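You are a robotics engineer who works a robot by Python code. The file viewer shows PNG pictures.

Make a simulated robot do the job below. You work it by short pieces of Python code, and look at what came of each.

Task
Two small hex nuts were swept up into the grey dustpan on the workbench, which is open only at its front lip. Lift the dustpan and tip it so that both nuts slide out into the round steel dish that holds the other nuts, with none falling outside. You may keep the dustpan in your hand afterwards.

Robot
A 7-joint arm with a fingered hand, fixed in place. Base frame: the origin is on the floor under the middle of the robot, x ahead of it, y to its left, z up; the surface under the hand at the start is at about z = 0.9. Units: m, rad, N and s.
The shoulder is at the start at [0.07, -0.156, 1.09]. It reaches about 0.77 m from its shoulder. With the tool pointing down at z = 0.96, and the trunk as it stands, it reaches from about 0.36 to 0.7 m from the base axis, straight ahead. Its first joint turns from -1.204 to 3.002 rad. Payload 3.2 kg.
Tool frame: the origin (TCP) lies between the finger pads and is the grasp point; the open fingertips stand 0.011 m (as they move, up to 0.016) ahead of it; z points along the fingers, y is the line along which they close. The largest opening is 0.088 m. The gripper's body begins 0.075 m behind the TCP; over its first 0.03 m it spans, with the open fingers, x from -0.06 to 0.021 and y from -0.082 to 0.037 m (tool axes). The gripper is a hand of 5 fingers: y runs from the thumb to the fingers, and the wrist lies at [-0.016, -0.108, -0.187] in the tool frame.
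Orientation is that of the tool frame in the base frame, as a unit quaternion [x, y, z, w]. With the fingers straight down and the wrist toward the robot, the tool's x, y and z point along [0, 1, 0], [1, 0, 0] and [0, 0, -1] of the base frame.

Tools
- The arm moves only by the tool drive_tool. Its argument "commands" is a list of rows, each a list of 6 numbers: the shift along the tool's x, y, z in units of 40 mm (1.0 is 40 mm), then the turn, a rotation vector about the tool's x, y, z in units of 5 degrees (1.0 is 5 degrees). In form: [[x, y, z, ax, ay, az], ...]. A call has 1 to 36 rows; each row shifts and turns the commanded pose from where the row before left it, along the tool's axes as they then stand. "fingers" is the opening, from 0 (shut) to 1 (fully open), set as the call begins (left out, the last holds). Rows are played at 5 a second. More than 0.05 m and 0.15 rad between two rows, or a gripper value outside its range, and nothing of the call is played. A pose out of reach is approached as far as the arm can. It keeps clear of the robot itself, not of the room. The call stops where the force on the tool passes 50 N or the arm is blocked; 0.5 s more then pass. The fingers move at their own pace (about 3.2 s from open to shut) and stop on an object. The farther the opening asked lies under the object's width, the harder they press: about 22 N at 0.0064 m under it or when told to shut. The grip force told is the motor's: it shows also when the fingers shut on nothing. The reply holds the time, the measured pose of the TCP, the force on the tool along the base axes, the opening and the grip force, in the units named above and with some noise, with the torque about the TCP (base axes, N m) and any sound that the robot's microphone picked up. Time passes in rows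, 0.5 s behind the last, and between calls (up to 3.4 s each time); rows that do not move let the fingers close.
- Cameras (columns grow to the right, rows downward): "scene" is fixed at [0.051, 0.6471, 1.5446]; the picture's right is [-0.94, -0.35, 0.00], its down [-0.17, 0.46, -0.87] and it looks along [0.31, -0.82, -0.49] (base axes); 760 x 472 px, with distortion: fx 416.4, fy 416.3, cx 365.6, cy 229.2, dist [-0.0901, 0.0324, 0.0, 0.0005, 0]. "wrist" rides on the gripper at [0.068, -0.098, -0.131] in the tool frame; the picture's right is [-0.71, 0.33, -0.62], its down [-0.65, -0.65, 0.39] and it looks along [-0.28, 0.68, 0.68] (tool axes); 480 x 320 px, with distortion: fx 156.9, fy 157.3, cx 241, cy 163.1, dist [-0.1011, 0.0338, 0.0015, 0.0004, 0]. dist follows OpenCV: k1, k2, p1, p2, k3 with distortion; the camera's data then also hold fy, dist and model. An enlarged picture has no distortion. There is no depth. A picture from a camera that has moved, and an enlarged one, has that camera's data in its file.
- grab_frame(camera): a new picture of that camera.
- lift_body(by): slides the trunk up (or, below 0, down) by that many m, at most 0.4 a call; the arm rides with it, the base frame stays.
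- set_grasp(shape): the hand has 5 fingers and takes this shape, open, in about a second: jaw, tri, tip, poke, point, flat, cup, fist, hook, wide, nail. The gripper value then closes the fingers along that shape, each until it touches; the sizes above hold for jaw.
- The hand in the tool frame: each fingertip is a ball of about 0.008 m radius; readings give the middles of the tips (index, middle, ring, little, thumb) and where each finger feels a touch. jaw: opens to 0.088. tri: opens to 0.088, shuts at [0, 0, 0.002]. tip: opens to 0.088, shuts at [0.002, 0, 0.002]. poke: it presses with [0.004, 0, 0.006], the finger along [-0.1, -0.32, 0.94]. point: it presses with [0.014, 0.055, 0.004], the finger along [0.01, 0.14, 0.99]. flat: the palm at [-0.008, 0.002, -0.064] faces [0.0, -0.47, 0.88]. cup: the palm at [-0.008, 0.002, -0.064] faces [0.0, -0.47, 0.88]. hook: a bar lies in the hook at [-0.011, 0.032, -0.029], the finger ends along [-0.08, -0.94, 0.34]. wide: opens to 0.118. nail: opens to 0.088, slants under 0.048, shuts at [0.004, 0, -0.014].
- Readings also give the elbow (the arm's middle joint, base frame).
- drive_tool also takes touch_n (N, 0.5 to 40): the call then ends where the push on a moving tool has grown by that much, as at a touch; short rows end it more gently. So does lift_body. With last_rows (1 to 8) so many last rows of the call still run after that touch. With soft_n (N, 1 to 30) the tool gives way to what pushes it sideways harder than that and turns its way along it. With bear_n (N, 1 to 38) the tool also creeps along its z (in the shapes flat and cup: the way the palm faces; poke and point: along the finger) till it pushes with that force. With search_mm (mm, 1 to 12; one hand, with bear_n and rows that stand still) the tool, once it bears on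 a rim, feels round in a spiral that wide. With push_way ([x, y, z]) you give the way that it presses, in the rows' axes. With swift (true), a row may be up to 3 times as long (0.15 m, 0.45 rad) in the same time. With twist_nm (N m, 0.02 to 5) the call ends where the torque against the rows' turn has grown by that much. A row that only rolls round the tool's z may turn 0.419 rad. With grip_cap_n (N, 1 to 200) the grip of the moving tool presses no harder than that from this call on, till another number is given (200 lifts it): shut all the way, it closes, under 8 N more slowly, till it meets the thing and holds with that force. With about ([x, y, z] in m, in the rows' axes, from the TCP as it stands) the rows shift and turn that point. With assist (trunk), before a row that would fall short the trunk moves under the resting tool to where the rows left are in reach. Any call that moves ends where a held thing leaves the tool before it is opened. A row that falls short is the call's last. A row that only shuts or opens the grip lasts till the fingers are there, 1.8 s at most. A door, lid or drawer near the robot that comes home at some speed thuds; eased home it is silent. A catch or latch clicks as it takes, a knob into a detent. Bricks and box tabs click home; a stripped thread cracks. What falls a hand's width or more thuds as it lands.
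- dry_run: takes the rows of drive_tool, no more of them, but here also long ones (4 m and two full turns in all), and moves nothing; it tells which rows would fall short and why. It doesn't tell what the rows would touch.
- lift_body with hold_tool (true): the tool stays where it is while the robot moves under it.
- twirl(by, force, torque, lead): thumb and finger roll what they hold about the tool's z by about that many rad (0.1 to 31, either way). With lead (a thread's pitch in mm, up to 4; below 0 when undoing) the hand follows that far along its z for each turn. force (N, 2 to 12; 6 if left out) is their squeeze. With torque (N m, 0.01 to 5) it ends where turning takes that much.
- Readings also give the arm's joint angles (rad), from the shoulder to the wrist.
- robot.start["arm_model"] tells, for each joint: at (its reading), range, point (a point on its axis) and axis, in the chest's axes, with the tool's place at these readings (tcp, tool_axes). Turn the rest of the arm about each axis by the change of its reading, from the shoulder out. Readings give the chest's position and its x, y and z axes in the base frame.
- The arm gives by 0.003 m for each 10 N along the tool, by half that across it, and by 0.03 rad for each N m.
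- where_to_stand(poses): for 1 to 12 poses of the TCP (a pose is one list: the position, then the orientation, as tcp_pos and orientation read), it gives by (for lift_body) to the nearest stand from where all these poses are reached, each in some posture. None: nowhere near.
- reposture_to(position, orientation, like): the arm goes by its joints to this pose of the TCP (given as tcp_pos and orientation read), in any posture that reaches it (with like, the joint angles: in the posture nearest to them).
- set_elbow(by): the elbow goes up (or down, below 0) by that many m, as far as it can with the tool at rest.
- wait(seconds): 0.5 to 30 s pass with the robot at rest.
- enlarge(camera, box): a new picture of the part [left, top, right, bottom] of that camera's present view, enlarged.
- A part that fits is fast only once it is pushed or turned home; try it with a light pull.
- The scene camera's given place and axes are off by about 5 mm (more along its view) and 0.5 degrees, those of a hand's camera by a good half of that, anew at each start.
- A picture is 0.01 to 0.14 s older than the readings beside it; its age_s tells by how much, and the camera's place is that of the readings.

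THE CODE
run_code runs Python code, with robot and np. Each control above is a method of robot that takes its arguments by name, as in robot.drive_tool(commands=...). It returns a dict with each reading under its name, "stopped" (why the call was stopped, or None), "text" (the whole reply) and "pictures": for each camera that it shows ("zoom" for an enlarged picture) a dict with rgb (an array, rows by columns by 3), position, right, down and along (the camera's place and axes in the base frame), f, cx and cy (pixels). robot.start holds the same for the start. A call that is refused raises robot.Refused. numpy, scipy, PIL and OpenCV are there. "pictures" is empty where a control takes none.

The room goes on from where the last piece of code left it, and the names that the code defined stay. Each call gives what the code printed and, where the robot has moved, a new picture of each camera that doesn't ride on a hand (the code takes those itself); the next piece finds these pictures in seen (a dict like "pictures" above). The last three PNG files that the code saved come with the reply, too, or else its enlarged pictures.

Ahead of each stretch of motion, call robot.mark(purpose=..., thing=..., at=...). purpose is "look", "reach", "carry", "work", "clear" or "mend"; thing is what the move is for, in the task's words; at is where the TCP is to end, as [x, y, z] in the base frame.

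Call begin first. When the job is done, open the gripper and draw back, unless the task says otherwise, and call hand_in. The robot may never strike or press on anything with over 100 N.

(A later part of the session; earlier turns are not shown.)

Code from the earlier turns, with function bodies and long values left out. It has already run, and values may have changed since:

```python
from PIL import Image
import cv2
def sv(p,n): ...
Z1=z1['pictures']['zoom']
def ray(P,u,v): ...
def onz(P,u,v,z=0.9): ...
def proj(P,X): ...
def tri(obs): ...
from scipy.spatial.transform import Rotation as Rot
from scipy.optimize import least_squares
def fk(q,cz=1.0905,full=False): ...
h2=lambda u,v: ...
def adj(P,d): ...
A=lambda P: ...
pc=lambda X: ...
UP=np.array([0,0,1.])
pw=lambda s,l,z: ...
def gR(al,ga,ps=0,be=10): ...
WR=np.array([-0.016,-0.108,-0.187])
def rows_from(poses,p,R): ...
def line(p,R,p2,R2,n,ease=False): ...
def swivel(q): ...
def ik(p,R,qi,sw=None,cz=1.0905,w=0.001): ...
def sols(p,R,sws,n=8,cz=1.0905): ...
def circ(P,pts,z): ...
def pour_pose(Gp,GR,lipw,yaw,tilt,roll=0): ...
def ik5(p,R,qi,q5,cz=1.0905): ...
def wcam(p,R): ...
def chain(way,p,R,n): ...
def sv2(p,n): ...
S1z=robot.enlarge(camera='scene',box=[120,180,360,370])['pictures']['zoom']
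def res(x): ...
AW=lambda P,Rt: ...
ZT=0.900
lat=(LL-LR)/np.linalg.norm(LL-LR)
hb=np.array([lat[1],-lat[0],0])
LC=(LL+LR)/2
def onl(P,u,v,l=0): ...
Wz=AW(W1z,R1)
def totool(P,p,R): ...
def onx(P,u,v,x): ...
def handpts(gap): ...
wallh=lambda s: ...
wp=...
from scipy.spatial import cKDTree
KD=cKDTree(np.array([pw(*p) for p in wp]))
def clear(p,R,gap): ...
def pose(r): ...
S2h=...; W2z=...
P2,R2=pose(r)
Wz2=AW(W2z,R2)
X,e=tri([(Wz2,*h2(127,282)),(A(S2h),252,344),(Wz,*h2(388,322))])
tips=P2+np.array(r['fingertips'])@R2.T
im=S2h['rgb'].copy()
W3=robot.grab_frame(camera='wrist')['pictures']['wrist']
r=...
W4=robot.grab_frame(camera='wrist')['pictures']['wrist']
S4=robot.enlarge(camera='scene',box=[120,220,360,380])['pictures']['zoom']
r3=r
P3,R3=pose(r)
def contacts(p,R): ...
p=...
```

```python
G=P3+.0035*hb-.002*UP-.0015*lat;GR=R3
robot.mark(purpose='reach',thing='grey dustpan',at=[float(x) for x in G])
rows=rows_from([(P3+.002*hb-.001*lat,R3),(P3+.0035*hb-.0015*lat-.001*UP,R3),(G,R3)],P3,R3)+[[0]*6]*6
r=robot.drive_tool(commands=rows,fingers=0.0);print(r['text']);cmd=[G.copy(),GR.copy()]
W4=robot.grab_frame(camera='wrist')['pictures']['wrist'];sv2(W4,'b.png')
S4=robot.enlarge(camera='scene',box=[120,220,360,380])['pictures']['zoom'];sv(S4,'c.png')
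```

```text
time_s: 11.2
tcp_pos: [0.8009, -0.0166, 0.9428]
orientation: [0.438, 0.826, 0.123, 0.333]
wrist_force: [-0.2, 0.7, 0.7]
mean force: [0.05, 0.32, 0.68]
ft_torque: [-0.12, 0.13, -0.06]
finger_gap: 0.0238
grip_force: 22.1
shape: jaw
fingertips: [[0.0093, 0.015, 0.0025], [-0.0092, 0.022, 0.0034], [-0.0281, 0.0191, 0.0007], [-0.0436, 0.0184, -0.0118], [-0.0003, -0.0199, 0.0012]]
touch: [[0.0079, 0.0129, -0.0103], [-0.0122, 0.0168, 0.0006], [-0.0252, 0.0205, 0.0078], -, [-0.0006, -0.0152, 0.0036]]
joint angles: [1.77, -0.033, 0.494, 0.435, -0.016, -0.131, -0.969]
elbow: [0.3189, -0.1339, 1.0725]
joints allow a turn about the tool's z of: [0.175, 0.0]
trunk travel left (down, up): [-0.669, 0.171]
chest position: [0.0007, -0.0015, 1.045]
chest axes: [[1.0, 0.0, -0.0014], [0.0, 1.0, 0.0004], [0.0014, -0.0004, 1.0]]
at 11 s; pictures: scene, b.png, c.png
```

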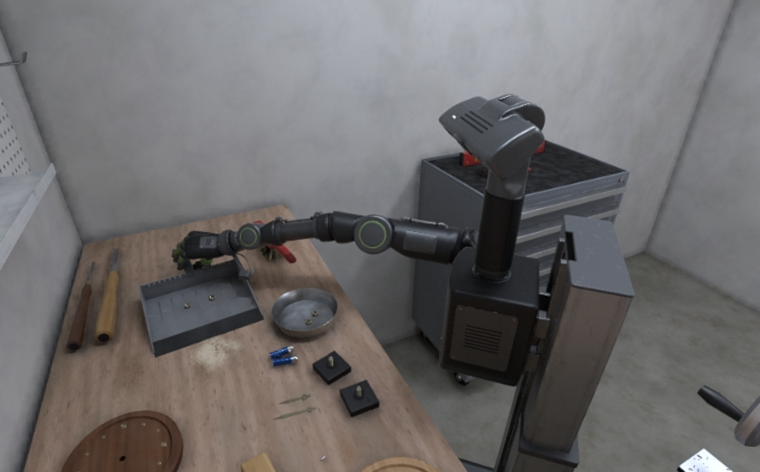

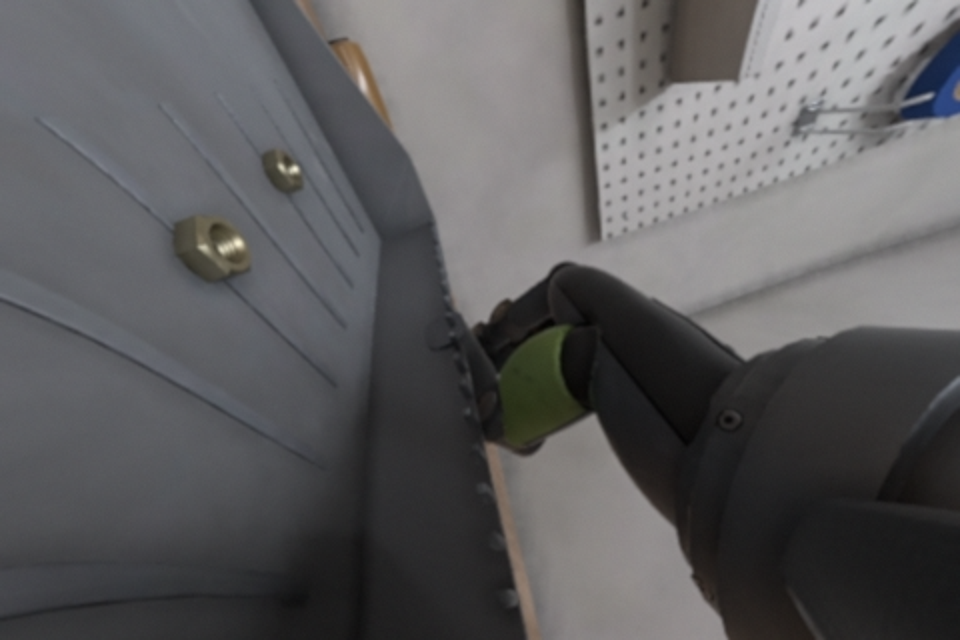

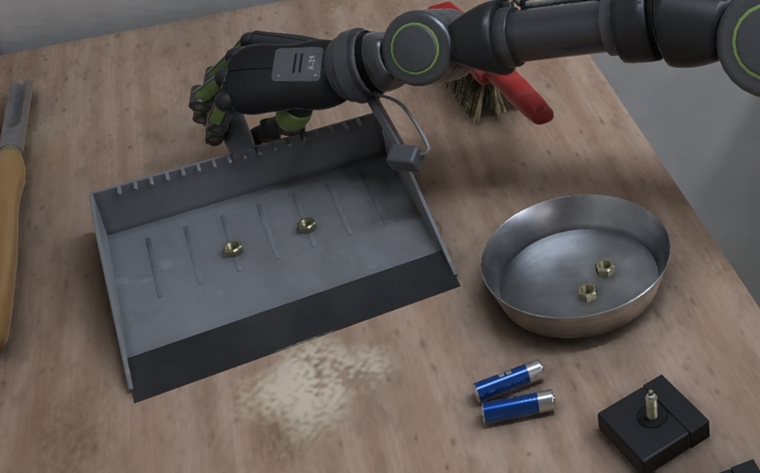

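```python
r4=r;P4,R4=pose(r)
robot.mark(purpose='carry',thing='grey dustpan',at=[float(x) for x in P4+.04*UP])
r=robot.lift_body(by=0.04);print(r['text'])
W5=robot.grab_frame(camera='wrist')['pictures']['wrist'];sv2(W5,'b.png')
S5=robot.enlarge(camera='scene',box=[120,220,360,380])['pictures']['zoom'];sv(S5,'c.png')
```

```text
time_s: 12.3
tcp_pos: [0.8016, -0.0177, 0.9814]
orientation: [0.437, 0.826, 0.123, 0.333]
wrist_force: [0.0, -0.3, -1.4]
ft_torque: [-0.11, 0.04, 0.05]
finger_gap: 0.0213
grip_force: 22.7
shape: jaw
fingertips: [[0.0095, 0.018, 0.0031], [-0.0099, 0.0188, 0.0017], [-0.0273, 0.0125, 0.0008], [-0.0436, 0.0184, -0.0118], [-0.0018, -0.0142, -0.0001]]
touch: [[0.0073, 0.0125, 0.0014], [-0.0129, 0.0177, 0.0107], -, -, [-0.0006, -0.0087, 0.0016]]
joint angles: [1.773, -0.035, 0.483, 0.435, 0.024, -0.133, -1.0]
elbow: [0.3171, -0.1354, 1.1096]
trunk travel left (down, up): [-0.709, 0.131]
chest position: [0.002, -0.0017, 1.0826]
chest axes: [[1.0, 0.0, -0.002], [0.0, 1.0, 0.0008], [0.002, -0.0008, 1.0]]
at 12 s; pictures: scene, b.png, c.png
```

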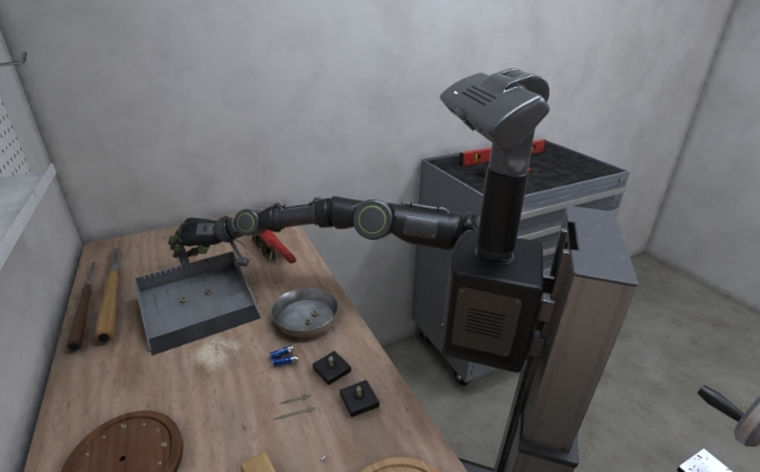

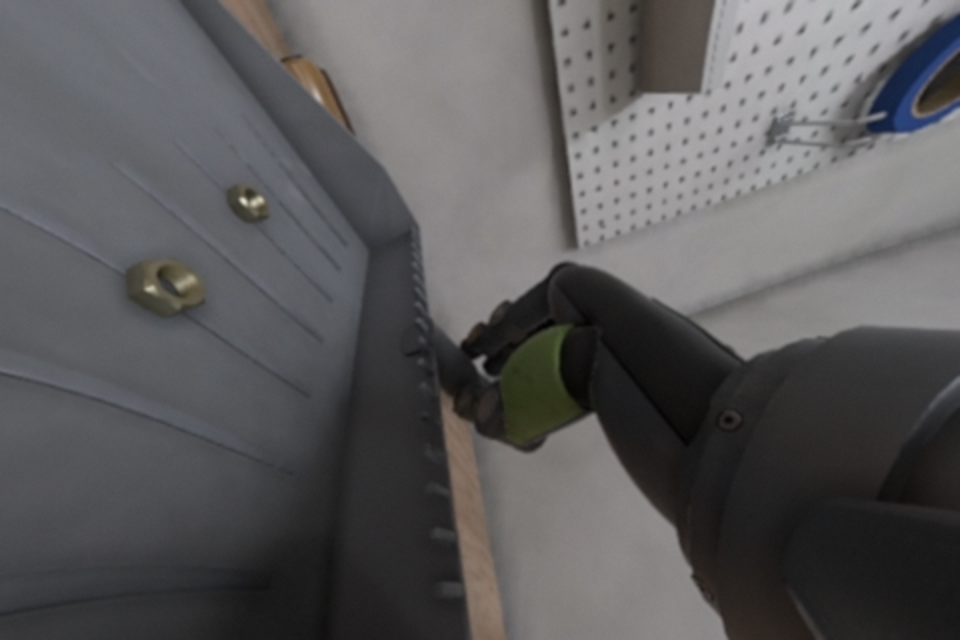

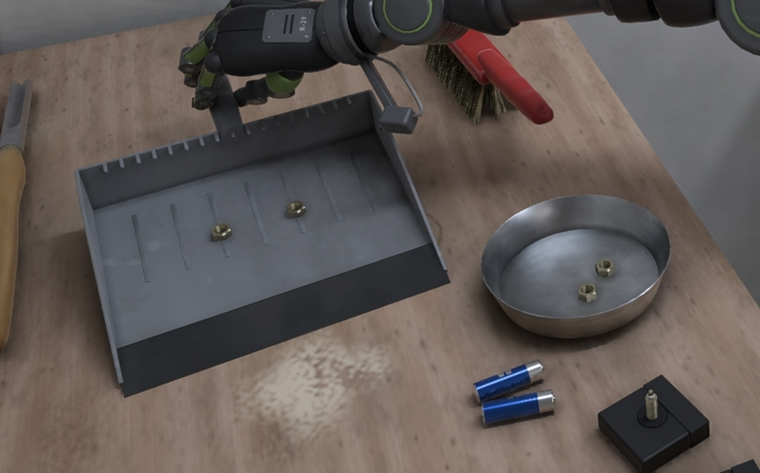

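```python
r5=r;P5,R5=pose(r)
B0=np.stack([hb,lat,UP],1);O0=np.r_[LC[:2],ZT]
MP={'LL':pc(onz(A(Z1),134,402,ZT+.001)),'LR':pc(onz(A(Z1),459,286,ZT+.001)),'TL':pc(onz(A(Z1),90.5,194,ZT+.0472)),'TR':pc(onz(A(Z1),381,112,ZT+.0472)),'BL':pc(onz(A(Z1),108,235,ZT+.003)),'CL':pc(onz(A(Z1),129,358,ZT+.006)),'CR':pc(onz(A(Z1),442,251,ZT+.006)),
'r0a':pc(onz(A(Z1),148.5,238,ZT+.003)),'r0b':pc(onz(A(Z1),160,297,ZT+.003)),'r3a':pc(onz(A(Z1),259,204,ZT+.003)),'r3b':pc(onz(A(Z1),278,259,ZT+.003)),'r6a':pc(onz(A(Z1),362,173,ZT+.003)),'r6b':pc(onz(A(Z1),386,223.5,ZT+.003))}
print(MP)
def panpose(P,obs,x0=None):
    X=np.array([MP[k] for k in obs]);U=np.array(list(obs.values()),float)
    def mk(x):return O0+x[:3],B0@Rot.from_euler('ZYX',[x[3],-x[4],x[5]]).as_matrix()
    def f(x):
        o,B=mk(x);return (proj(A(P),o+X@B.T)-U).ravel()
    s=least_squares(f,np.zeros(6) if x0 is None else x0);o,B=mk(s.x)
    print('lip',o,'yaw,tilt,roll',np.degrees(s.x[3:]).round(1),'res',np.abs(s.fun).max().round(1));return o,B
o5,B5=panpose(S5,dict(LL=(124,396),LR=(450,282),TL=(75.5,171),TR=(370,90),BL=(94,210),CL=(118,349),CR=(433,242),r0a=(135,215),r0b=(147,282),r3a=(247,181),r3b=(267,244)))
print('tcp in pan',B5.T@(P5-o5))
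sv(robot.enlarge(camera='scene',box=[150,205,275,285])['pictures']['zoom'],'a.png')
sv2(robot.enlarge(camera='wrist',box=[190,140,310,220])['pictures']['zoom'],'b.png')
```

```text
{'LL': array([-0.    ,  0.1195,  0.001 ]), 'LR': array([ 0.    , -0.1195,  0.001 ]), 'TL': array([0.2133, 0.121 , 0.0472]), 'TR': array([ 0.2128, -0.1205,  0.0472]), 'BL': array([0.2131, 0.1189, 0.003 ]), 'CL': array([0.0429, 0.1176, 0.006 ]), 'CR': array([ 0.043 , -0.1196,  0.006 ]), 'r0a': array([0.191 , 0.0894, 0.003 ]), 'r0b': array([0.1067, 0.0899, 0.003 ]), 'r3a': array([ 0.1917, -0.0003,  0.003 ]), 'r3b': array([ 0.1063, -0.0002,  0.003 ]), 'r6a': array([ 0.1913, -0.0903,  0.003 ]), 'r6b': array([ 0.1069, -0.0897,  0.003 ])}
lip [0.6141 0.1473 0.9024] yaw,tilt,roll [-0.2  6.2 -0.3] res 1.2
tcp in pan [ 0.2568 -0.0071  0.0515]
at 12 s; pictures: a.png, b.png
```

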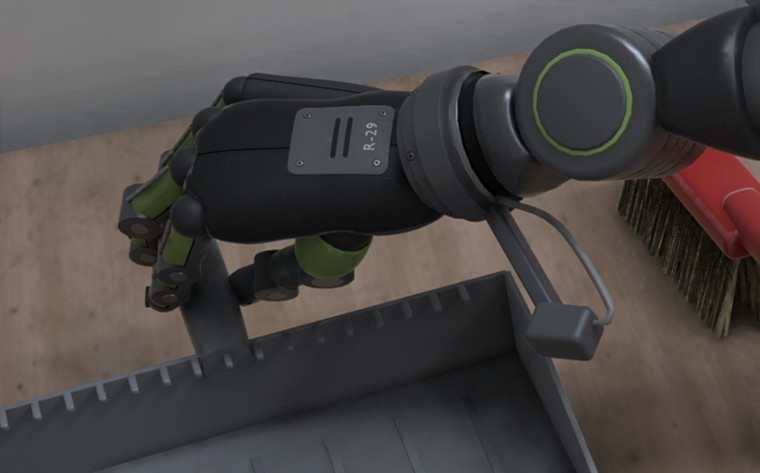

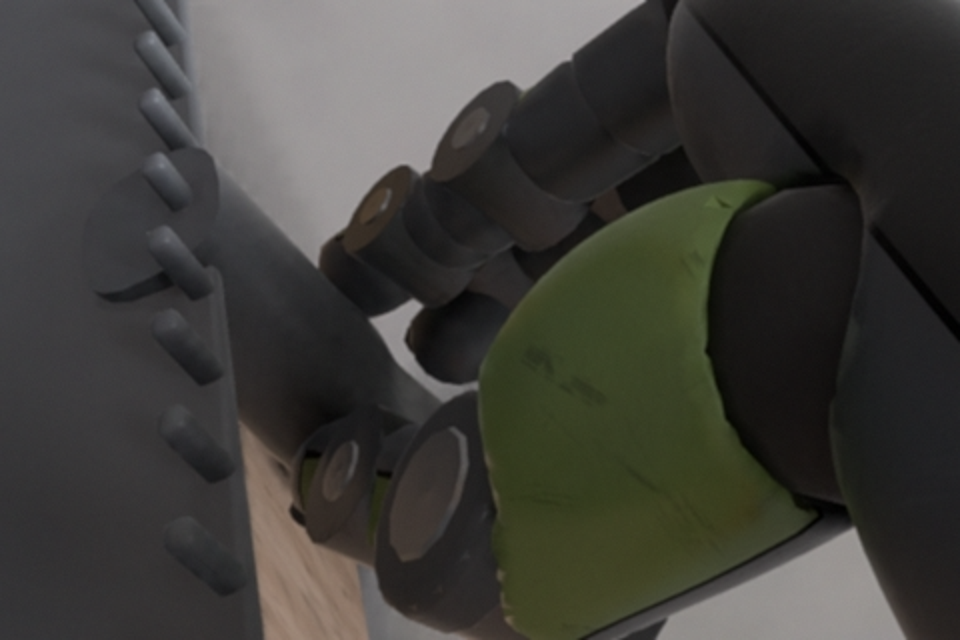

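```python
DC=np.array([0.4417,0.0158,ZT])
bat=np.array([onz(A(Z1),u,v,ZT+.007) for u,v in[(476,392),(483,414),(542,369)]]);print(bat)
chis=np.array([onz(A(S1z),u,v,ZT+.015) for u,v in[(40,385),(66,235),(76,172)]]);print(chis)
brush=np.linspace([0.536,-0.107,.955],[0.745,-0.255,.955],30)
Rz=lambda a:Rot.from_rotvec(UP*np.radians(a)).as_matrix()
edge=np.vstack([np.linspace([0,-.12,0],[.214,-.121,0],30),np.linspace([0,.12,0],[.214,.121,0],30),np.linspace([0,-.12,0],[0,.12,0],30),np.linspace([.214,-.12,0],[.214,.12,0],30),np.linspace([.214,0,0],[.345,0,0],10)])
def d2(Xs,Ys):return np.linalg.norm(Xs[:,None,:2]-Ys[None,:,:2],axis=2).min().round(3)
PE=np.array([0.708,-0.036,P5[2]-.024]);YE=-27
for t in np.linspace(0,1,6):
    p=P5+(PE-P5)*t;B=Rz(YE*t)@B0;o=p-B@[.252,-.007,0];E=o+edge@B.T
    print(round(t,1),o[:2],'dish',d2(E,DC[None])-.075,'bat',d2(E,bat),'chisel',d2(E,np.linspace(chis[0],chis[2],30)),'brush',d2(E,brush))
w=o+B@[.28,-.147,0];print(w,np.linalg.norm(w[:2]-[.071,-.157]))
print(robot.dry_run(commands=rows_from(line(P5,R5,PE,Rz(YE)@R5,14,True),P5,R5))['text'])
sv(robot.enlarge(camera='scene',box=[165,325,275,390])['pictures']['zoom'],'a.png')
```

```text
[[0.4521 0.1525 0.907 ]
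 [0.4365 0.1684 0.907 ]
 [0.4187 0.1169 0.907 ]]
[[ 0.8267  0.2403  0.915 ]
 [ 1.0015  0.0629  0.915 ]
 [ 1.1018 -0.0375  0.915 ]]
0.0 [0.6117 0.1481] dish 0.026999999999999996 bat 0.126 chisel 0.076 brush 0.116
0.2 [0.6094 0.1616] dish 0.027999999999999997 bat 0.105 chisel 0.088 brush 0.107
0.4 [0.6087 0.1734] dish 0.034 bat 0.085 chisel 0.09 brush 0.099
0.6 [0.6093 0.1835] dish 0.038000000000000006 bat 0.069 chisel 0.091 brush 0.091
0.8 [0.6112 0.1917] dish 0.038000000000000006 bat 0.057 chisel 0.092 brush 0.085
1.0 [0.6141 0.1979] dish 0.035 bat 0.052 chisel 0.092 brush 0.08
[ 0.5907 -0.1174  0.9574] 0.521238212631329
every row is in reach
fingertips at the last pose, as now bent (base frame): [[0.725, -0.024, 0.962], [0.725, -0.041, 0.972], [0.718, -0.058, 0.978], [0.716, -0.066, 0.997], [0.697, -0.04, 0.953]]
at 12 s; pictures: scene, a.png
```

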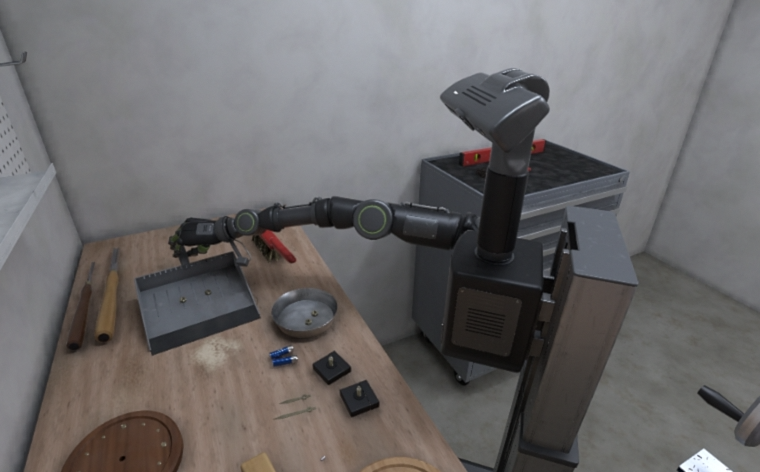

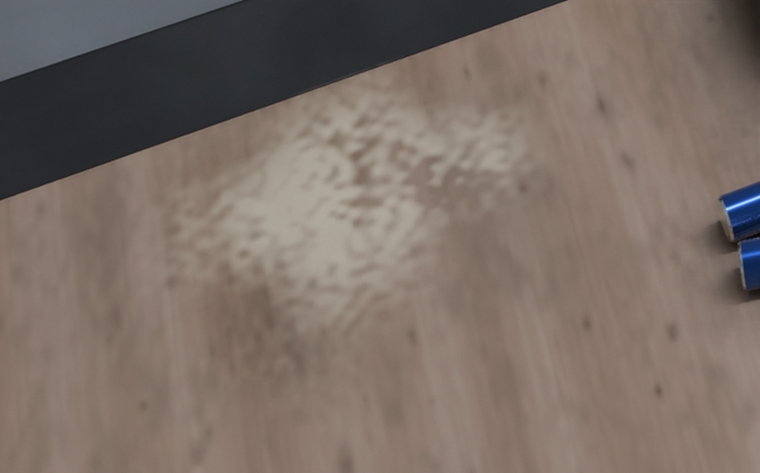

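```python
PE=np.array([0.706,-0.036,0.9522])
ss=lambda t:(lambda t:t*t*(3-2*t))(np.clip(t,0,1))
way=[]
n=16
for i in range(1,n+1):
    t=i/n;p=P5+(PE-P5)*ss(t);p[2]=P5[2]-.022*ss(t/.35)+(PE[2]-P5[2]+.022)*ss((t-.7)/.3)
    way.append((p,Rz(YE*ss(t))@R5))
robot.mark(purpose='mend',thing='grey dustpan',at=[float(x) for x in PE])
r=robot.drive_tool(commands=rows_from(way,P5,R5));print(r['text'])
W6=robot.grab_frame(camera='wrist')['pictures']['wrist'];sv2(W6,'b.png')
S6=robot.enlarge(camera='scene',box=[110,230,350,390])['pictures']['zoom'];sv(S6,'c.png')
```

```text
time_s: 13.1
tcp_pos: [0.8025, -0.017, 0.9838]
orientation: [0.438, 0.825, 0.125, 0.335]
wrist_force: [0.2, 0.5, 0.6]
ft_torque: [0.03, 0.01, -0.02]
finger_gap: 0.0069
grip_force: 0.0
shape: jaw
fingertips: [[0.0096, 0.0074, 0.0004], [-0.0098, 0.0149, 0.0031], [-0.0273, 0.0125, 0.0008], [-0.0439, 0.0131, -0.0118], [-0.0002, -0.0089, 0.0009]]
joint angles: [1.785, -0.063, 0.354, 0.433, 0.358, -0.136, -1.203]
elbow: [0.3177, -0.1291, 1.1092]
joints allow a turn about the tool's z of: [0.349, 0.0]
trunk travel left (down, up): [-0.709, 0.131]
chest position: [0.0015, -0.0013, 1.083]
chest axes: [[1.0, 0.0, -0.0014], [0.0, 1.0, 0.0004], [0.0014, -0.0004, 1.0]]
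stopped in row 1: the held thing left the tool; the commanded pose is now the measured one
at 13 s; pictures: scene, b.png, c.png
```

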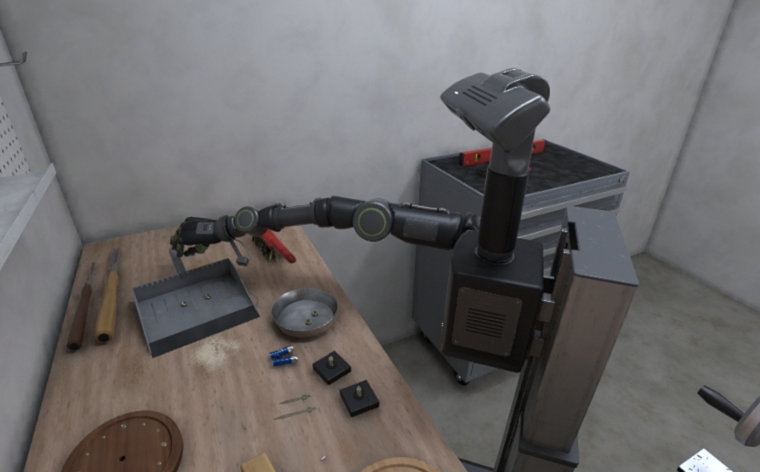

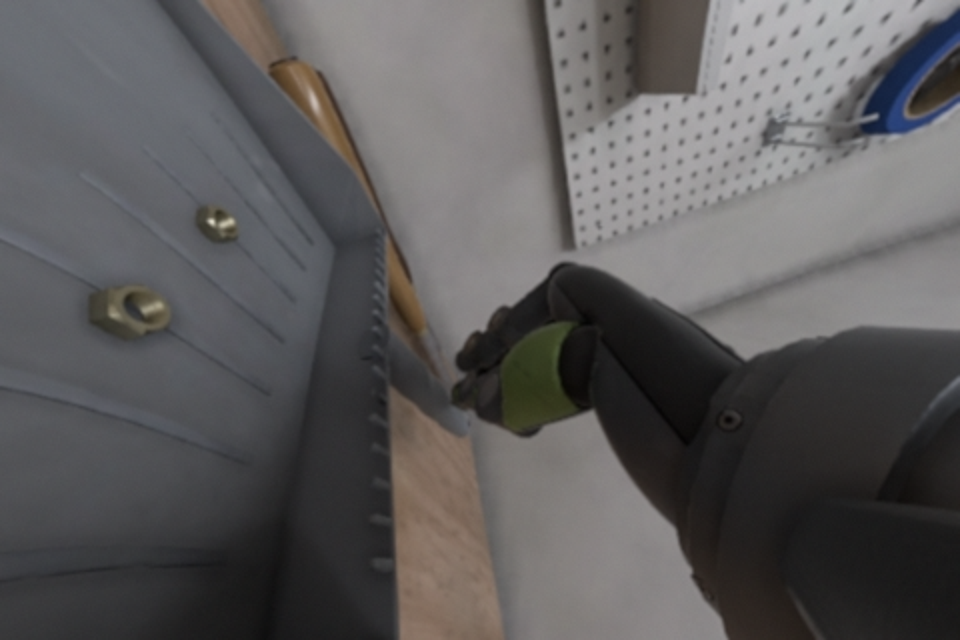

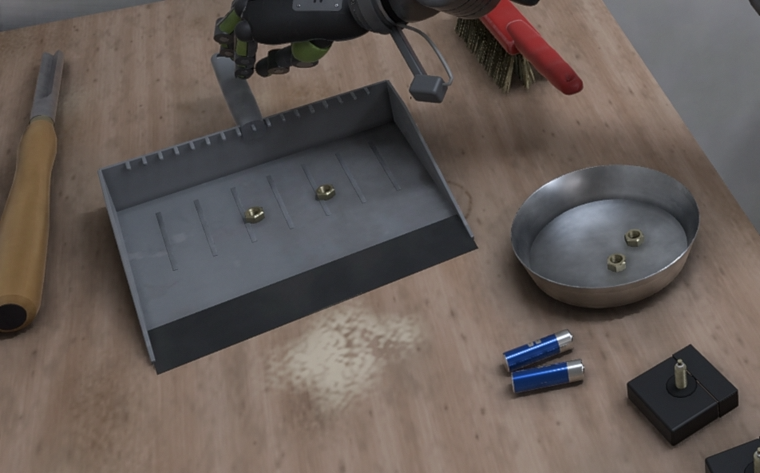

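```python
r6=r;P6,R6=pose(r)
o6,B6=panpose(S6,dict(LL=(157,374),LR=(477,248),TL=(99.5,171),TR=(388,80),BL=(118,211),CL=(149,330),CR=(457,214),r0a=(158.5,213),r0b=(174,270),r3a=(269,176),r3b=(292,229),r6a=(371,143),r6b=(397,191)))
print(o6,B6)
sv(robot.enlarge(camera='scene',box=[195,250,295,330])['pictures']['zoom'],'a.png')
```

```text
lip [0.6159 0.1459 0.8991] yaw,tilt,roll [ 3.1 -0.  -0.1] res 1.6
[0.6159 0.1459 0.8991] [[ 0.805   0.5932  0.0015]
 [-0.5932  0.805   0.0006]
 [-0.0008 -0.0014  1.    ]]
at 13 s; pictures: a.png
```

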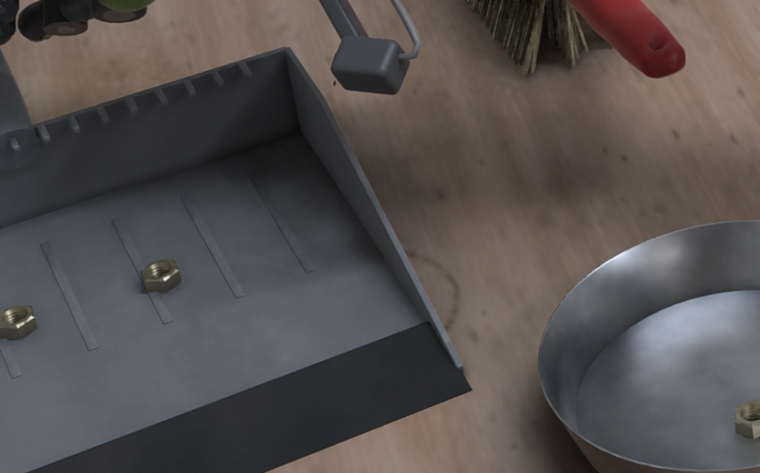

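```python
def setpan(o,yaw):
    global LC,hb,lat,KD
    B=Rz(yaw)@B0;LC=np.r_[o[:2],ZT+.001];hb=B[:,0].copy();lat=B[:,1].copy()
    KD=cKDTree(np.array([pw(*p) for p in wp]))
setpan([0.6150,0.1467],3.1)
print('check',pc(onz(A(S6),388,80,ZT+.0472)),pc(onz(A(S6),477,248,ZT+.001)))
RS=gR(10,5,0,0);PS=pw(.146,-.1195,.024);print(PS)
LE=np.array([0.626,0.195]);YE=-31
setpan(LE,YE);RS2=gR(10,5,0,0);PS2=pw(.146,-.1195,.024);print(PS2)
RH=gR(5,18,0,5);PH=pw(.275,0,.046)-RH@[0,.010,-.047];w=PH+RH@WR;print('hook',PH,w,np.linalg.norm(w[:2]-[.071,-.157]),'cam',pc(PH+RH@[.07,-.106,-.138]))
for t in np.linspace(0,1,6):
    p=PS+(PS2-PS)*t;B=Rz(3.1+(YE-3.1)*t)@B0;o=p-B@[.146,-.1195,0];E=o+edge@B.T
    print(round(t,1),o[:2],'dish',d2(E,DC[None])-.075,'bat',d2(E,bat),'chisel',d2(E,np.linspace(chis[0],chis[2],30)),'brush',d2(E,brush))
print('thumb-dish',np.linalg.norm((PS2+RS2@[0,-.027,0]-DC)[:2])-.075-.009)
for yaw in (0,15):
  hy=Rz(yaw)@hb;lipw=DC+.02*hy+.036*UP
  way=[(PS+.06*UP,RS),(PS,RS),(PS2,RS2),(PS2+.07*UP,RS2),(PH+.08*UP,RH),(PH,RH),(PH+.08*UP,RH),pour_pose(PH,RH,lipw+.04*UP,yaw,3),pour_pose(PH,RH,lipw,yaw,25),pour_pose(PH,RH,lipw,yaw,45),pour_pose(PH,RH,lipw,yaw,65)]
  print(yaw,robot.dry_run(commands=rows_from(chain(way,P6,R6,[5,2,4,2,4,2,2,5,3,3,3]),P6,R6))['text'].split('\n')[0])
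  q=np.array(r6['joint angles']);p,R=P6,R6
  for p2,R2 in way:
    for pp,RR in line(p,R,p2,R2,6):q,e=ik(pp,RR,q,None,1.083,0.01)
    p,R=p2,R2;print(p.round(3),q.round(2),round(e,4),fk(q,1.083,True)[2][[3,5]].round(2).tolist())
setpan([0.6150,0.1467],3.1)
```

```text
check [ 0.2145 -0.1206  0.0472] [ 0.0001 -0.1201  0.001 ]
[ 0.6615 -0.0361  0.924 ]
[0.562  0.0175 0.924 ]
hook [ 0.7238 -0.0665  0.8984] [ 0.5736 -0.1232  1.0437] 0.5037102516738995 cam [ 0.2008 -0.1384  0.0904]
0.0 [0.615  0.1467] dish 0.033 bat 0.135 chisel 0.064 brush 0.128
0.2 [0.6171 0.1617] dish 0.035 bat 0.114 chisel 0.076 brush 0.117
0.4 [0.6196 0.174 ] dish 0.043 bat 0.094 chisel 0.081 brush 0.106
0.6 [0.6221 0.1836] dish 0.048 bat 0.078 chisel 0.082 brush 0.096
0.8 [0.6244 0.1906] dish 0.046 bat 0.066 chisel 0.083 brush 0.086
1.0 [0.626 0.195] dish 0.038000000000000006 bat 0.061 chisel 0.084 brush 0.076
thumb-dish 0.011216915278677847
0 every row is in reach
[ 0.662 -0.036  0.984] [ 2.25  0.1   0.27  1.01  0.3  -0.7  -1.14] 0.0 [[0.28, -0.17, 1.22], [0.57, -0.13, 1.16]]
[ 0.662 -0.036  0.924] [ 2.16  0.13  0.31  1.06  0.31 -0.58 -1.22] 0.0 [[0.29, -0.18, 1.2], [0.57, -0.13, 1.1]]
[0.562 0.018 0.924] [ 2.69 -0.4   0.2   1.75  0.3  -0.12 -0.2 ] 0.0011 [[0.2, -0.05, 1.27], [0.44, -0.01, 1.1]]
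[0.562 0.018 0.994] [ 2.83 -0.37  0.2   1.71  0.29 -0.32 -0.2 ] 0.0 [[0.17, -0.06, 1.29], [0.44, -0.01, 1.17]]
[ 0.724 -0.067  0.978] [ 2.22  0.06  0.22  1.05  0.16 -0.25 -0.54] 0.0001 [[0.29, -0.17, 1.21], [0.57, -0.12, 1.12]]
[ 0.724 -0.067  0.898] [ 2.05  0.11  0.29  1.05  0.13 -0.09 -0.62] 0.0 [[0.3, -0.18, 1.17], [0.57, -0.12, 1.04]]
[ 0.724 -0.067  0.978] [ 2.22  0.06  0.22  1.05  0.15 -0.25 -0.54] 0.0 [[0.29, -0.17, 1.21], [0.57, -0.12, 1.12]]
[ 0.546 -0.264  0.988] [ 2.97  0.51 -0.27  1.93  0.99 -0.25 -1.87] 0.0023 [[0.13, -0.28, 1.29], [0.39, -0.31, 1.13]]
[ 0.538 -0.241  1.052] [ 2.97 -0.32 -0.43  2.11  1.85 -0.54 -2.36] 0.0 [[0.14, -0.09, 1.31], [0.37, -0.24, 1.18]]
[ 0.52  -0.189  1.132] [ 2.97 -0.4  -0.42  1.88  1.48 -0.52 -2.11] 0.365 [[0.14, -0.07, 1.31], [0.4, -0.21, 1.25]]
[ 0.493 -0.115  1.188] [ 2.97  0.67  0.83  2.2  -2.   -1.23  0.42] 0.0 [[0.13, -0.29, 1.29], [0.3, -0.05, 1.25]]
15 every row is in reach
[ 0.662 -0.036  0.984] [ 2.25  0.1   0.27  1.01  0.3  -0.7  -1.14] 0.0 [[0.28, -0.17, 1.22], [0.57, -0.13, 1.16]]
[ 0.662 -0.036  0.924] [ 2.16  0.13  0.31  1.06  0.31 -0.58 -1.22] 0.0 [[0.29, -0.18, 1.2], [0.57, -0.13, 1.1]]
[0.562 0.018 0.924] [ 2.69 -0.4   0.2   1.75  0.3  -0.12 -0.2 ] 0.0011 [[0.2, -0.05, 1.27], [0.44, -0.01, 1.1]]
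[0.562 0.018 0.994] [ 2.83 -0.37  0.2   1.71  0.29 -0.32 -0.2 ] 0.0 [[0.17, -0.06, 1.29], [0.44, -0.01, 1.17]]
[ 0.724 -0.067  0.978] [ 2.22  0.06  0.22  1.05  0.16 -0.25 -0.54] 0.0001 [[0.29, -0.17, 1.21], [0.57, -0.12, 1.12]]
[ 0.724 -0.067  0.898] [ 2.05  0.11  0.29  1.05  0.13 -0.09 -0.62] 0.0 [[0.3, -0.18, 1.17], [0.57, -0.12, 1.04]]
[ 0.724 -0.067  0.978] [ 2.22  0.06  0.22  1.05  0.15 -0.25 -0.54] 0.0 [[0.29, -0.17, 1.21], [0.57, -0.12, 1.12]]
[ 0.615 -0.228  0.988] [ 2.56  0.83  0.28  1.5  -0.12 -0.43 -1.12] 0.0 [[0.19, -0.33, 1.21], [0.48, -0.32, 1.13]]
[ 0.601 -0.207  1.052] [ 2.89  0.58  0.07  1.79 -0.21 -0.14 -1.07] 0.0 [[0.15, -0.29, 1.28], [0.44, -0.25, 1.18]]
[ 0.57  -0.162  1.132] [ 2.97  0.85  0.48  2.01 -1.87 -0.58  0.19] 0.0 [[0.13, -0.33, 1.25], [0.38, -0.17, 1.24]]
[ 0.525 -0.097  1.188] [ 2.97  0.76  0.75  2.17 -2.09 -0.9   0.3 ] 0.0 [[0.12, -0.31, 1.27], [0.32, -0.08, 1.25]]
at 13 s; pictures: scene
```

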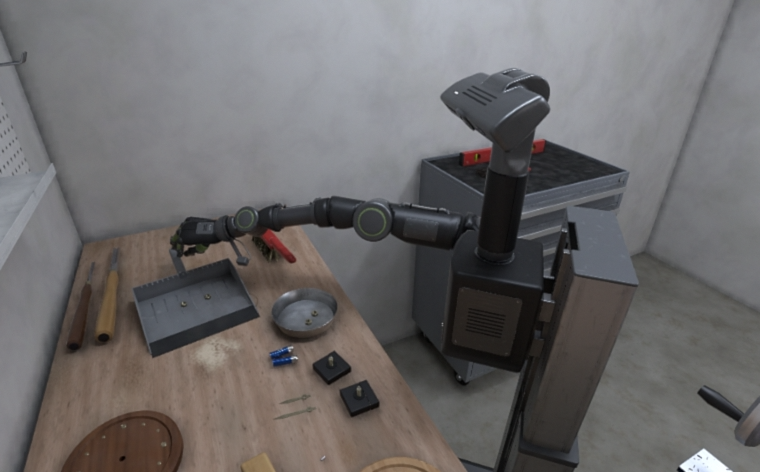

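```python
def slerp(R,R2,t):return R@Rot.from_rotvec(Rot.from_matrix(R.T@R2).as_rotvec()*t).as_matrix()
L=lambda v:[float(x) for x in v]
way=[];n=20
for i in range(1,n+1):
    t=i/n;a=ss(t/.72);p=P6+(PS-P6)*a;p[2]=P6[2]+.008*ss(t/.25)+(PS[2]-P6[2]-.008)*ss((t-.45)/.55)
    way.append((p,slerp(R6,RS,a)))
print([min(clear(p,R,.036).values()) for p,R in way])
rows=rows_from(way,P6,R6);d=robot.dry_run(commands=rows);print(d['text'])
if 'every row' in d['text']:
    robot.mark(purpose='mend',thing='grey dustpan',at=L(PS))
    r=robot.drive_tool(commands=rows,fingers=0.42);print(r['text'])
    S7a=robot.enlarge(camera='scene',box=[195,235,295,315])['pictures']['zoom'];sv(S7a,'a.png')
    p,R=pose(r)
    if r['stopped'] is None and 'touch' not in r and np.linalg.norm(p-PS)<.004:
        r=robot.drive_tool(commands=[[0]*6],fingers=0.0);print(r['text'])
    W7=robot.grab_frame(camera='wrist')['pictures']['wrist'];sv2(W7,'b.png')
    S7=robot.enlarge(camera='scene',box=[110,230,350,390])['pictures']['zoom'];sv(S7,'c.png')
```

```text
[0.0282, 0.0268, 0.0252, 0.0241, 0.0238, 0.0248, 0.0268, 0.0305, 0.0286, 0.0277, 0.0266, 0.0259, 0.0241, 0.0212, 0.0181, 0.017, 0.0163, 0.0162, 0.0123, 0.0107]
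every row is in reach
fingertips at the last pose, as now bent (base frame): [[0.658, -0.027, 0.924], [0.678, -0.032, 0.924], [0.689, -0.046, 0.929], [0.701, -0.053, 0.945], [0.655, -0.046, 0.922]]
time_s: 17.6
tcp_pos: [0.66, -0.0377, 0.9243]
orientation: [0.315, 0.944, 0.013, 0.095]
wrist_force: [0.4, -0.4, 0.2]
ft_torque: [-0.01, 0.03, -0.02]
finger_gap: 0.0345
grip_force: 0.0
shape: jaw
fingertips: [[0.0084, 0.0253, 0.003], [-0.0099, 0.0267, 0.004], [-0.0268, 0.0254, 0.0019], [-0.0437, 0.0276, -0.0113], [-0.0005, -0.0283, 0.0032]]
joint angles: [2.162, 0.134, 0.316, 1.063, 0.284, -0.574, -1.211]
elbow: [0.2929, -0.181, 1.1972]
joints allow a turn about the tool's z of: [0.698, -0.349]
trunk travel left (down, up): [-0.709, 0.131]
chest position: [0.0006, -0.0003, 1.083]
chest axes: [[1.0, 0.0, -0.0012], [0.0, 1.0, 0.0008], [0.0012, -0.0008, 1.0]]
time_s: 19.5
tcp_pos: [0.6601, -0.0376, 0.9244]
orientation: [0.314, 0.945, 0.013, 0.095]
wrist_force: [0.5, 0.4, -0.4]
mean force: [-0.31, -0.02, 0.16]
ft_torque: [-0.01, 0.04, 0.03]
finger_gap: 0.0
grip_force: 21.9
shape: jaw
fingertips: [[0.01, 0.0049, -0.0003], [-0.01, 0.0054, 0.003], [-0.0273, 0.0052, 0.0012], [-0.044, 0.0057, -0.0126], [0.0, -0.0083, 0.0018]]
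touch: [[0.01, 0.0008, 0.0003], [-0.0102, -0.0004, 0.0017], [-0.0265, 0.0003, 0.0005], [-0.0445, 0.0013, -0.0142], [0.0003, -0.003, 0.0016]]
joint angles: [2.161, 0.134, 0.316, 1.059, 0.283, -0.578, -1.213]
elbow: [0.2918, -0.1789, 1.1975]
joints allow a turn about the tool's z of: [0.698, -0.349]
trunk travel left (down, up): [-0.709, 0.131]
chest position: [0.0007, -0.0002, 1.083]
chest axes: [[1.0, 0.0, -0.0013], [0.0, 1.0, 0.0007], [0.0013, -0.0007, 1.0]]
at 19 s; pictures: scene, a.png, b.png, c.png
```

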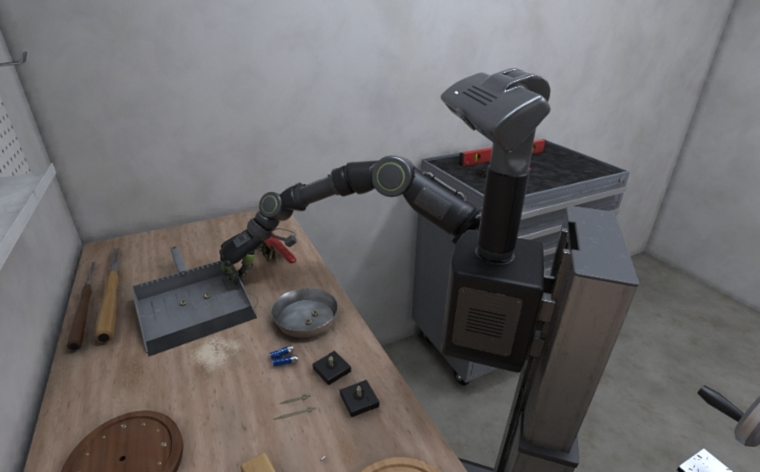

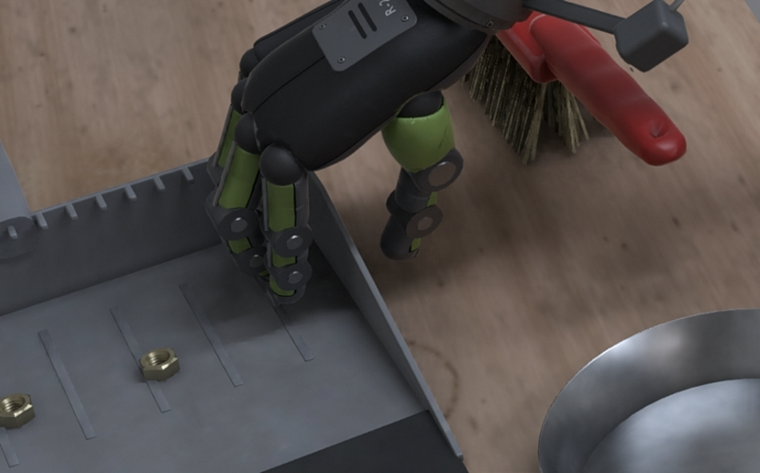

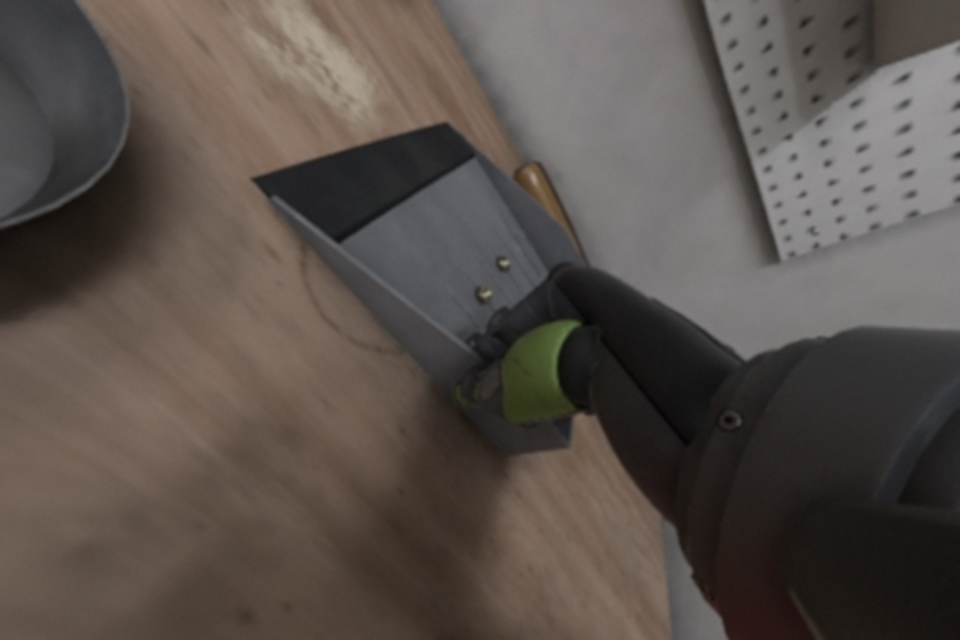

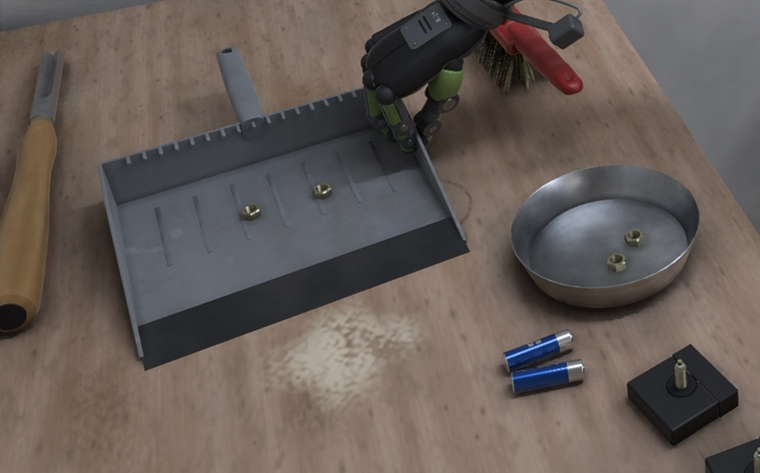

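```python
r7=r;P7,R7=pose(r)
o7,B7=panpose(S7,dict(LL=(145,370),LR=(469,252),TL=(99.5,163),BL=(117,205),CL=(139,325),CR=(452,217),r0a=(157,208),r0b=(169,266),r3a=(268.5,174),r3b=(287,227),r6a=(371,142),r6b=(393,191)))
y7=np.degrees(Rot.from_matrix(B7@B0.T).as_rotvec()[2])
LE=np.array([0.627,0.196,ZT]);YE=-30.5
M=Rz(YE-y7);PS2=LE+M@(P7-o7);PS2[2]=P7[2]+.0005;print(PS2,y7)
way=line(P7,R7,PS2,M@R7,16,True);rows=rows_from(way,P7,R7)
d=robot.dry_run(commands=rows);print(d['text'])
if 'every row' in d['text']:
    robot.mark(purpose='mend',thing='grey dustpan',at=L(PS2))
    r=robot.drive_tool(commands=rows);print(r['text'])
    W8=robot.grab_frame(camera='wrist')['pictures']['wrist'];sv2(W8,'b.png')
    S8=robot.enlarge(camera='scene',box=[110,230,350,390])['pictures']['zoom'];sv(S8,'c.png')
```

```text
lip [0.6225 0.1494 0.8999] yaw,tilt,roll [ 1.1 -0.   0.3] res 2.2
[0.5609 0.0171 0.9249] 1.1383150931101036
every row is in reach
fingertips at the last pose, as now bent (base frame): [[0.563, 0.029, 0.924], [0.571, 0.01, 0.924], [0.576, -0.005, 0.929], [0.581, -0.019, 0.945], [0.555, 0.014, 0.922]]
time_s: 24.1
tcp_pos: [0.5613, 0.0172, 0.9246]
orientation: [0.558, 0.824, -0.014, 0.092]
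wrist_force: [0.9, -0.2, 1.4]
ft_torque: [-0.06, 0.12, 0.07]
finger_gap: 0.0
grip_force: 22.3
shape: jaw
fingertips: [[0.0075, 0.0048, -0.0008], [-0.0101, 0.005, 0.0033], [-0.0273, 0.0036, 0.0002], [-0.0441, 0.0035, -0.0122], [0.0, -0.0091, 0.0017]]
touch: [[0.0083, 0.0005, 0.0006], [-0.0094, -0.0015, 0.0025], [-0.0279, -0.001, -0.0005], [-0.0439, -0.0012, -0.0129], [-0.0007, -0.0046, 0.0031]]
joint angles: [2.592, -0.084, 0.384, 1.754, -1.173, -0.241, 0.96]
elbow: [0.2209, -0.1248, 1.2809]
joints allow a turn about the tool's z of: [0.175, -1.745]
trunk travel left (down, up): [-0.709, 0.131]
chest position: [0.0005, -0.0001, 1.0831]
chest axes: [[1.0, -0.0001, -0.0006], [0.0001, 1.0, 0.0005], [0.0006, -0.0005, 1.0]]
at 24 s; pictures: scene, b.png, c.png
```

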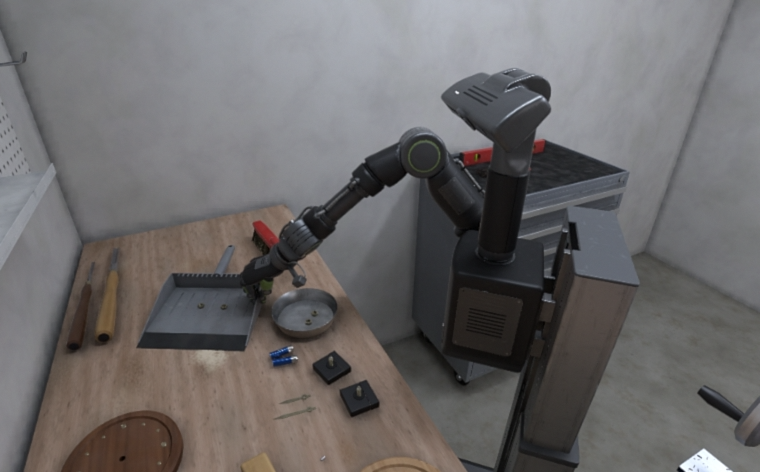

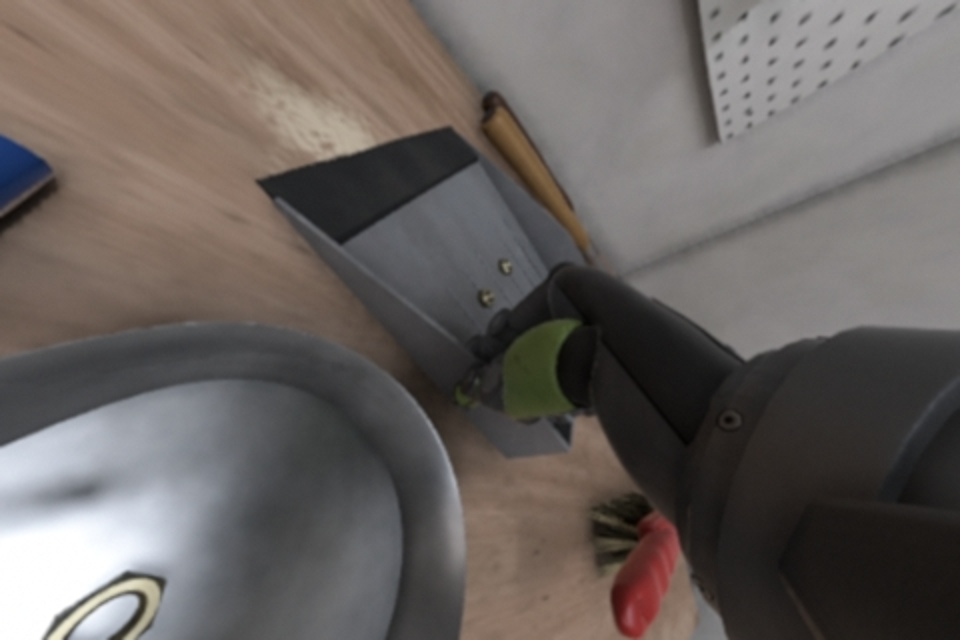

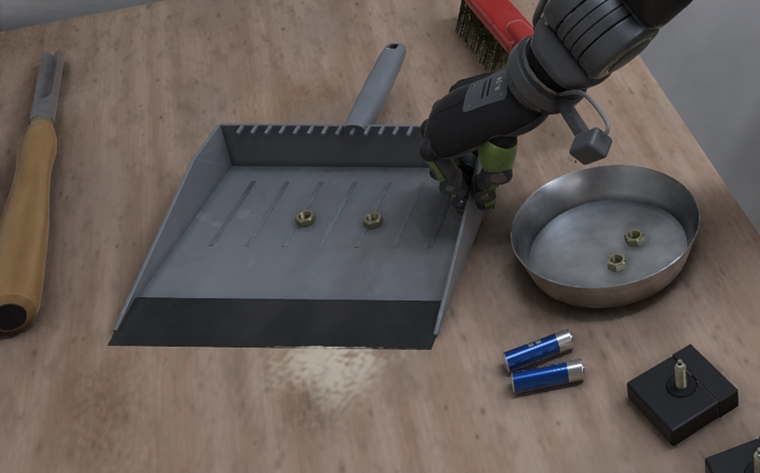

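```python
r8=r;P8,R8=pose(r)
o8,B8=panpose(S8,dict(LL=(108,345),LR=(432,350),TL=(219,124),BL=(232,165),CL=(135,297),CR=(438,301),r0a=(254,181),r0b=(211,246),r3a=(355,182),r3b=(322,246)))
y8=np.degrees(Rot.from_matrix(B8@B0.T).as_rotvec()[2])
a=onz(A(S8),108,345,ZT+.001);b=onz(A(S8),432,350,ZT+.001);setpan((a+b)/2,y8)
print('handle end',onl(A(S8),397,46),'root',onl(A(S8),356,132),'mid',onl(A(S8),377,92))
print('brush end',tri([(A(S6),572,84),(AW(W8,R8),*h2(632,615))]))
RH=gR(5,16,0,5);PH=pw(.275,0,.046)-RH@[0,.010,-.047];PHu=PH+.087*UP;print(PH)
way=[(P8,R8)]*3;n=18
for i in range(1,n+1):
    t=i/n;a=ss((t-.25)/.75);p=P8+(PHu-P8)*a;p[2]=P8[2]+(PHu[2]-P8[2])*ss(t/.45)
    way.append((p,slerp(R8,RH,a)))
print([min(clear(p,R,.026).values()) for p,R in way])
rows=rows_from(way,P8,R8);d=robot.dry_run(commands=rows);print(d['text'])
if 'every row' in d['text']:
    robot.mark(purpose='reach',thing='grey dustpan',at=L(PH))
    r=robot.drive_tool(commands=rows,fingers=0.3);print(r['text'])
    if r['stopped'] is None:
        r=robot.set_grasp(shape='hook');print(r['text'])
    W9=robot.grab_frame(camera='wrist')['pictures']['wrist'];sv2(W9,'b.png')
    S9=robot.enlarge(camera='scene',box=[120,190,360,360])['pictures']['zoom'];sv(S9,'c.png')
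    S9h=robot.enlarge(camera='scene',box=[185,200,310,280])['pictures']['zoom'];sv(S9h,'a.png')
```

```text
lip [0.6301 0.1943 0.8989] yaw,tilt,roll [-31.5   0.1   0.2] res 5.2
handle end [0.3327 0.     0.056 ] root [0.2103 0.     0.0433] mid [0.2684 0.     0.0462]
brush end (array([ 0.5359, -0.1067,  0.9646]), [array([ 0.9, -0.2]), array([-0.1, -1.1])])
[ 0.7207 -0.0679  0.8982]
[0.0107, 0.0107, 0.0107, 0.0107, 0.0106, 0.011, 0.0139, 0.0189, 0.0227, 0.0241, 0.0248, 0.026, 0.0251, 0.0237, 0.0249, 0.0314, 0.0403, 0.0492, 0.056, 0.0605, 0.0622]
every row is in reach
fingertips at the last pose, as now bent (base frame): [[0.722, -0.059, 0.988], [0.729, -0.076, 0.987], [0.732, -0.092, 0.991], [0.734, -0.109, 1.004], [0.713, -0.071, 0.983]]
time_s: 29.9
tcp_pos: [0.7193, -0.07, 0.9871]
orientation: [0.571, 0.808, 0.088, 0.117]
wrist_force: [-0.1, -0.5, 0.3]
ft_torque: [-0.01, 0.01, 0.01]
finger_gap: 0.0261
grip_force: 0.0
shape: jaw
fingertips: [[0.0093, 0.0214, 0.0033], [-0.0085, 0.0199, 0.004], [-0.0273, 0.0208, 0.0002], [-0.0441, 0.0208, -0.0114], [0.0002, -0.0221, 0.0022]]
joint angles: [2.121, 0.314, 0.681, 1.047, -0.998, -0.415, 0.188]
elbow: [0.2872, -0.2137, 1.1877]
joints allow a turn about the tool's z of: [1.222, -0.524]
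trunk travel left (down, up): [-0.709, 0.131]
chest position: [0.0009, -0.0008, 1.0824]
chest axes: [[1.0, 0.0, -0.0013], [0.0, 1.0, 0.0009], [0.0013, -0.0009, 1.0]]
time_s: 31.6
tcp_pos: [0.7191, -0.0697, 0.987]
orientation: [0.57, 0.808, 0.088, 0.118]
wrist_force: [-0.3, 0.3, -0.2]
ft_torque: [0.03, 0.01, 0.0]
finger_gap: 0.0398
grip_force: 0.1
shape: hook
fingertips: [[0.0083, 0.0329, -0.0137], [-0.0107, 0.0379, -0.01], [-0.0309, 0.0318, -0.0142], [-0.0518, 0.0221, -0.0267], [0.0449, 0.0371, -0.0371]]
joint angles: [2.121, 0.314, 0.679, 1.049, -1.0, -0.414, 0.192]
elbow: [0.2872, -0.2137, 1.1877]
trunk travel left (down, up): [-0.709, 0.131]
chest position: [0.0008, -0.0008, 1.0824]
chest axes: [[1.0, 0.0, -0.0012], [0.0, 1.0, 0.0009], [0.0012, -0.0009, 1.0]]
at 32 s; pictures: scene, b.png, c.png, a.png
```

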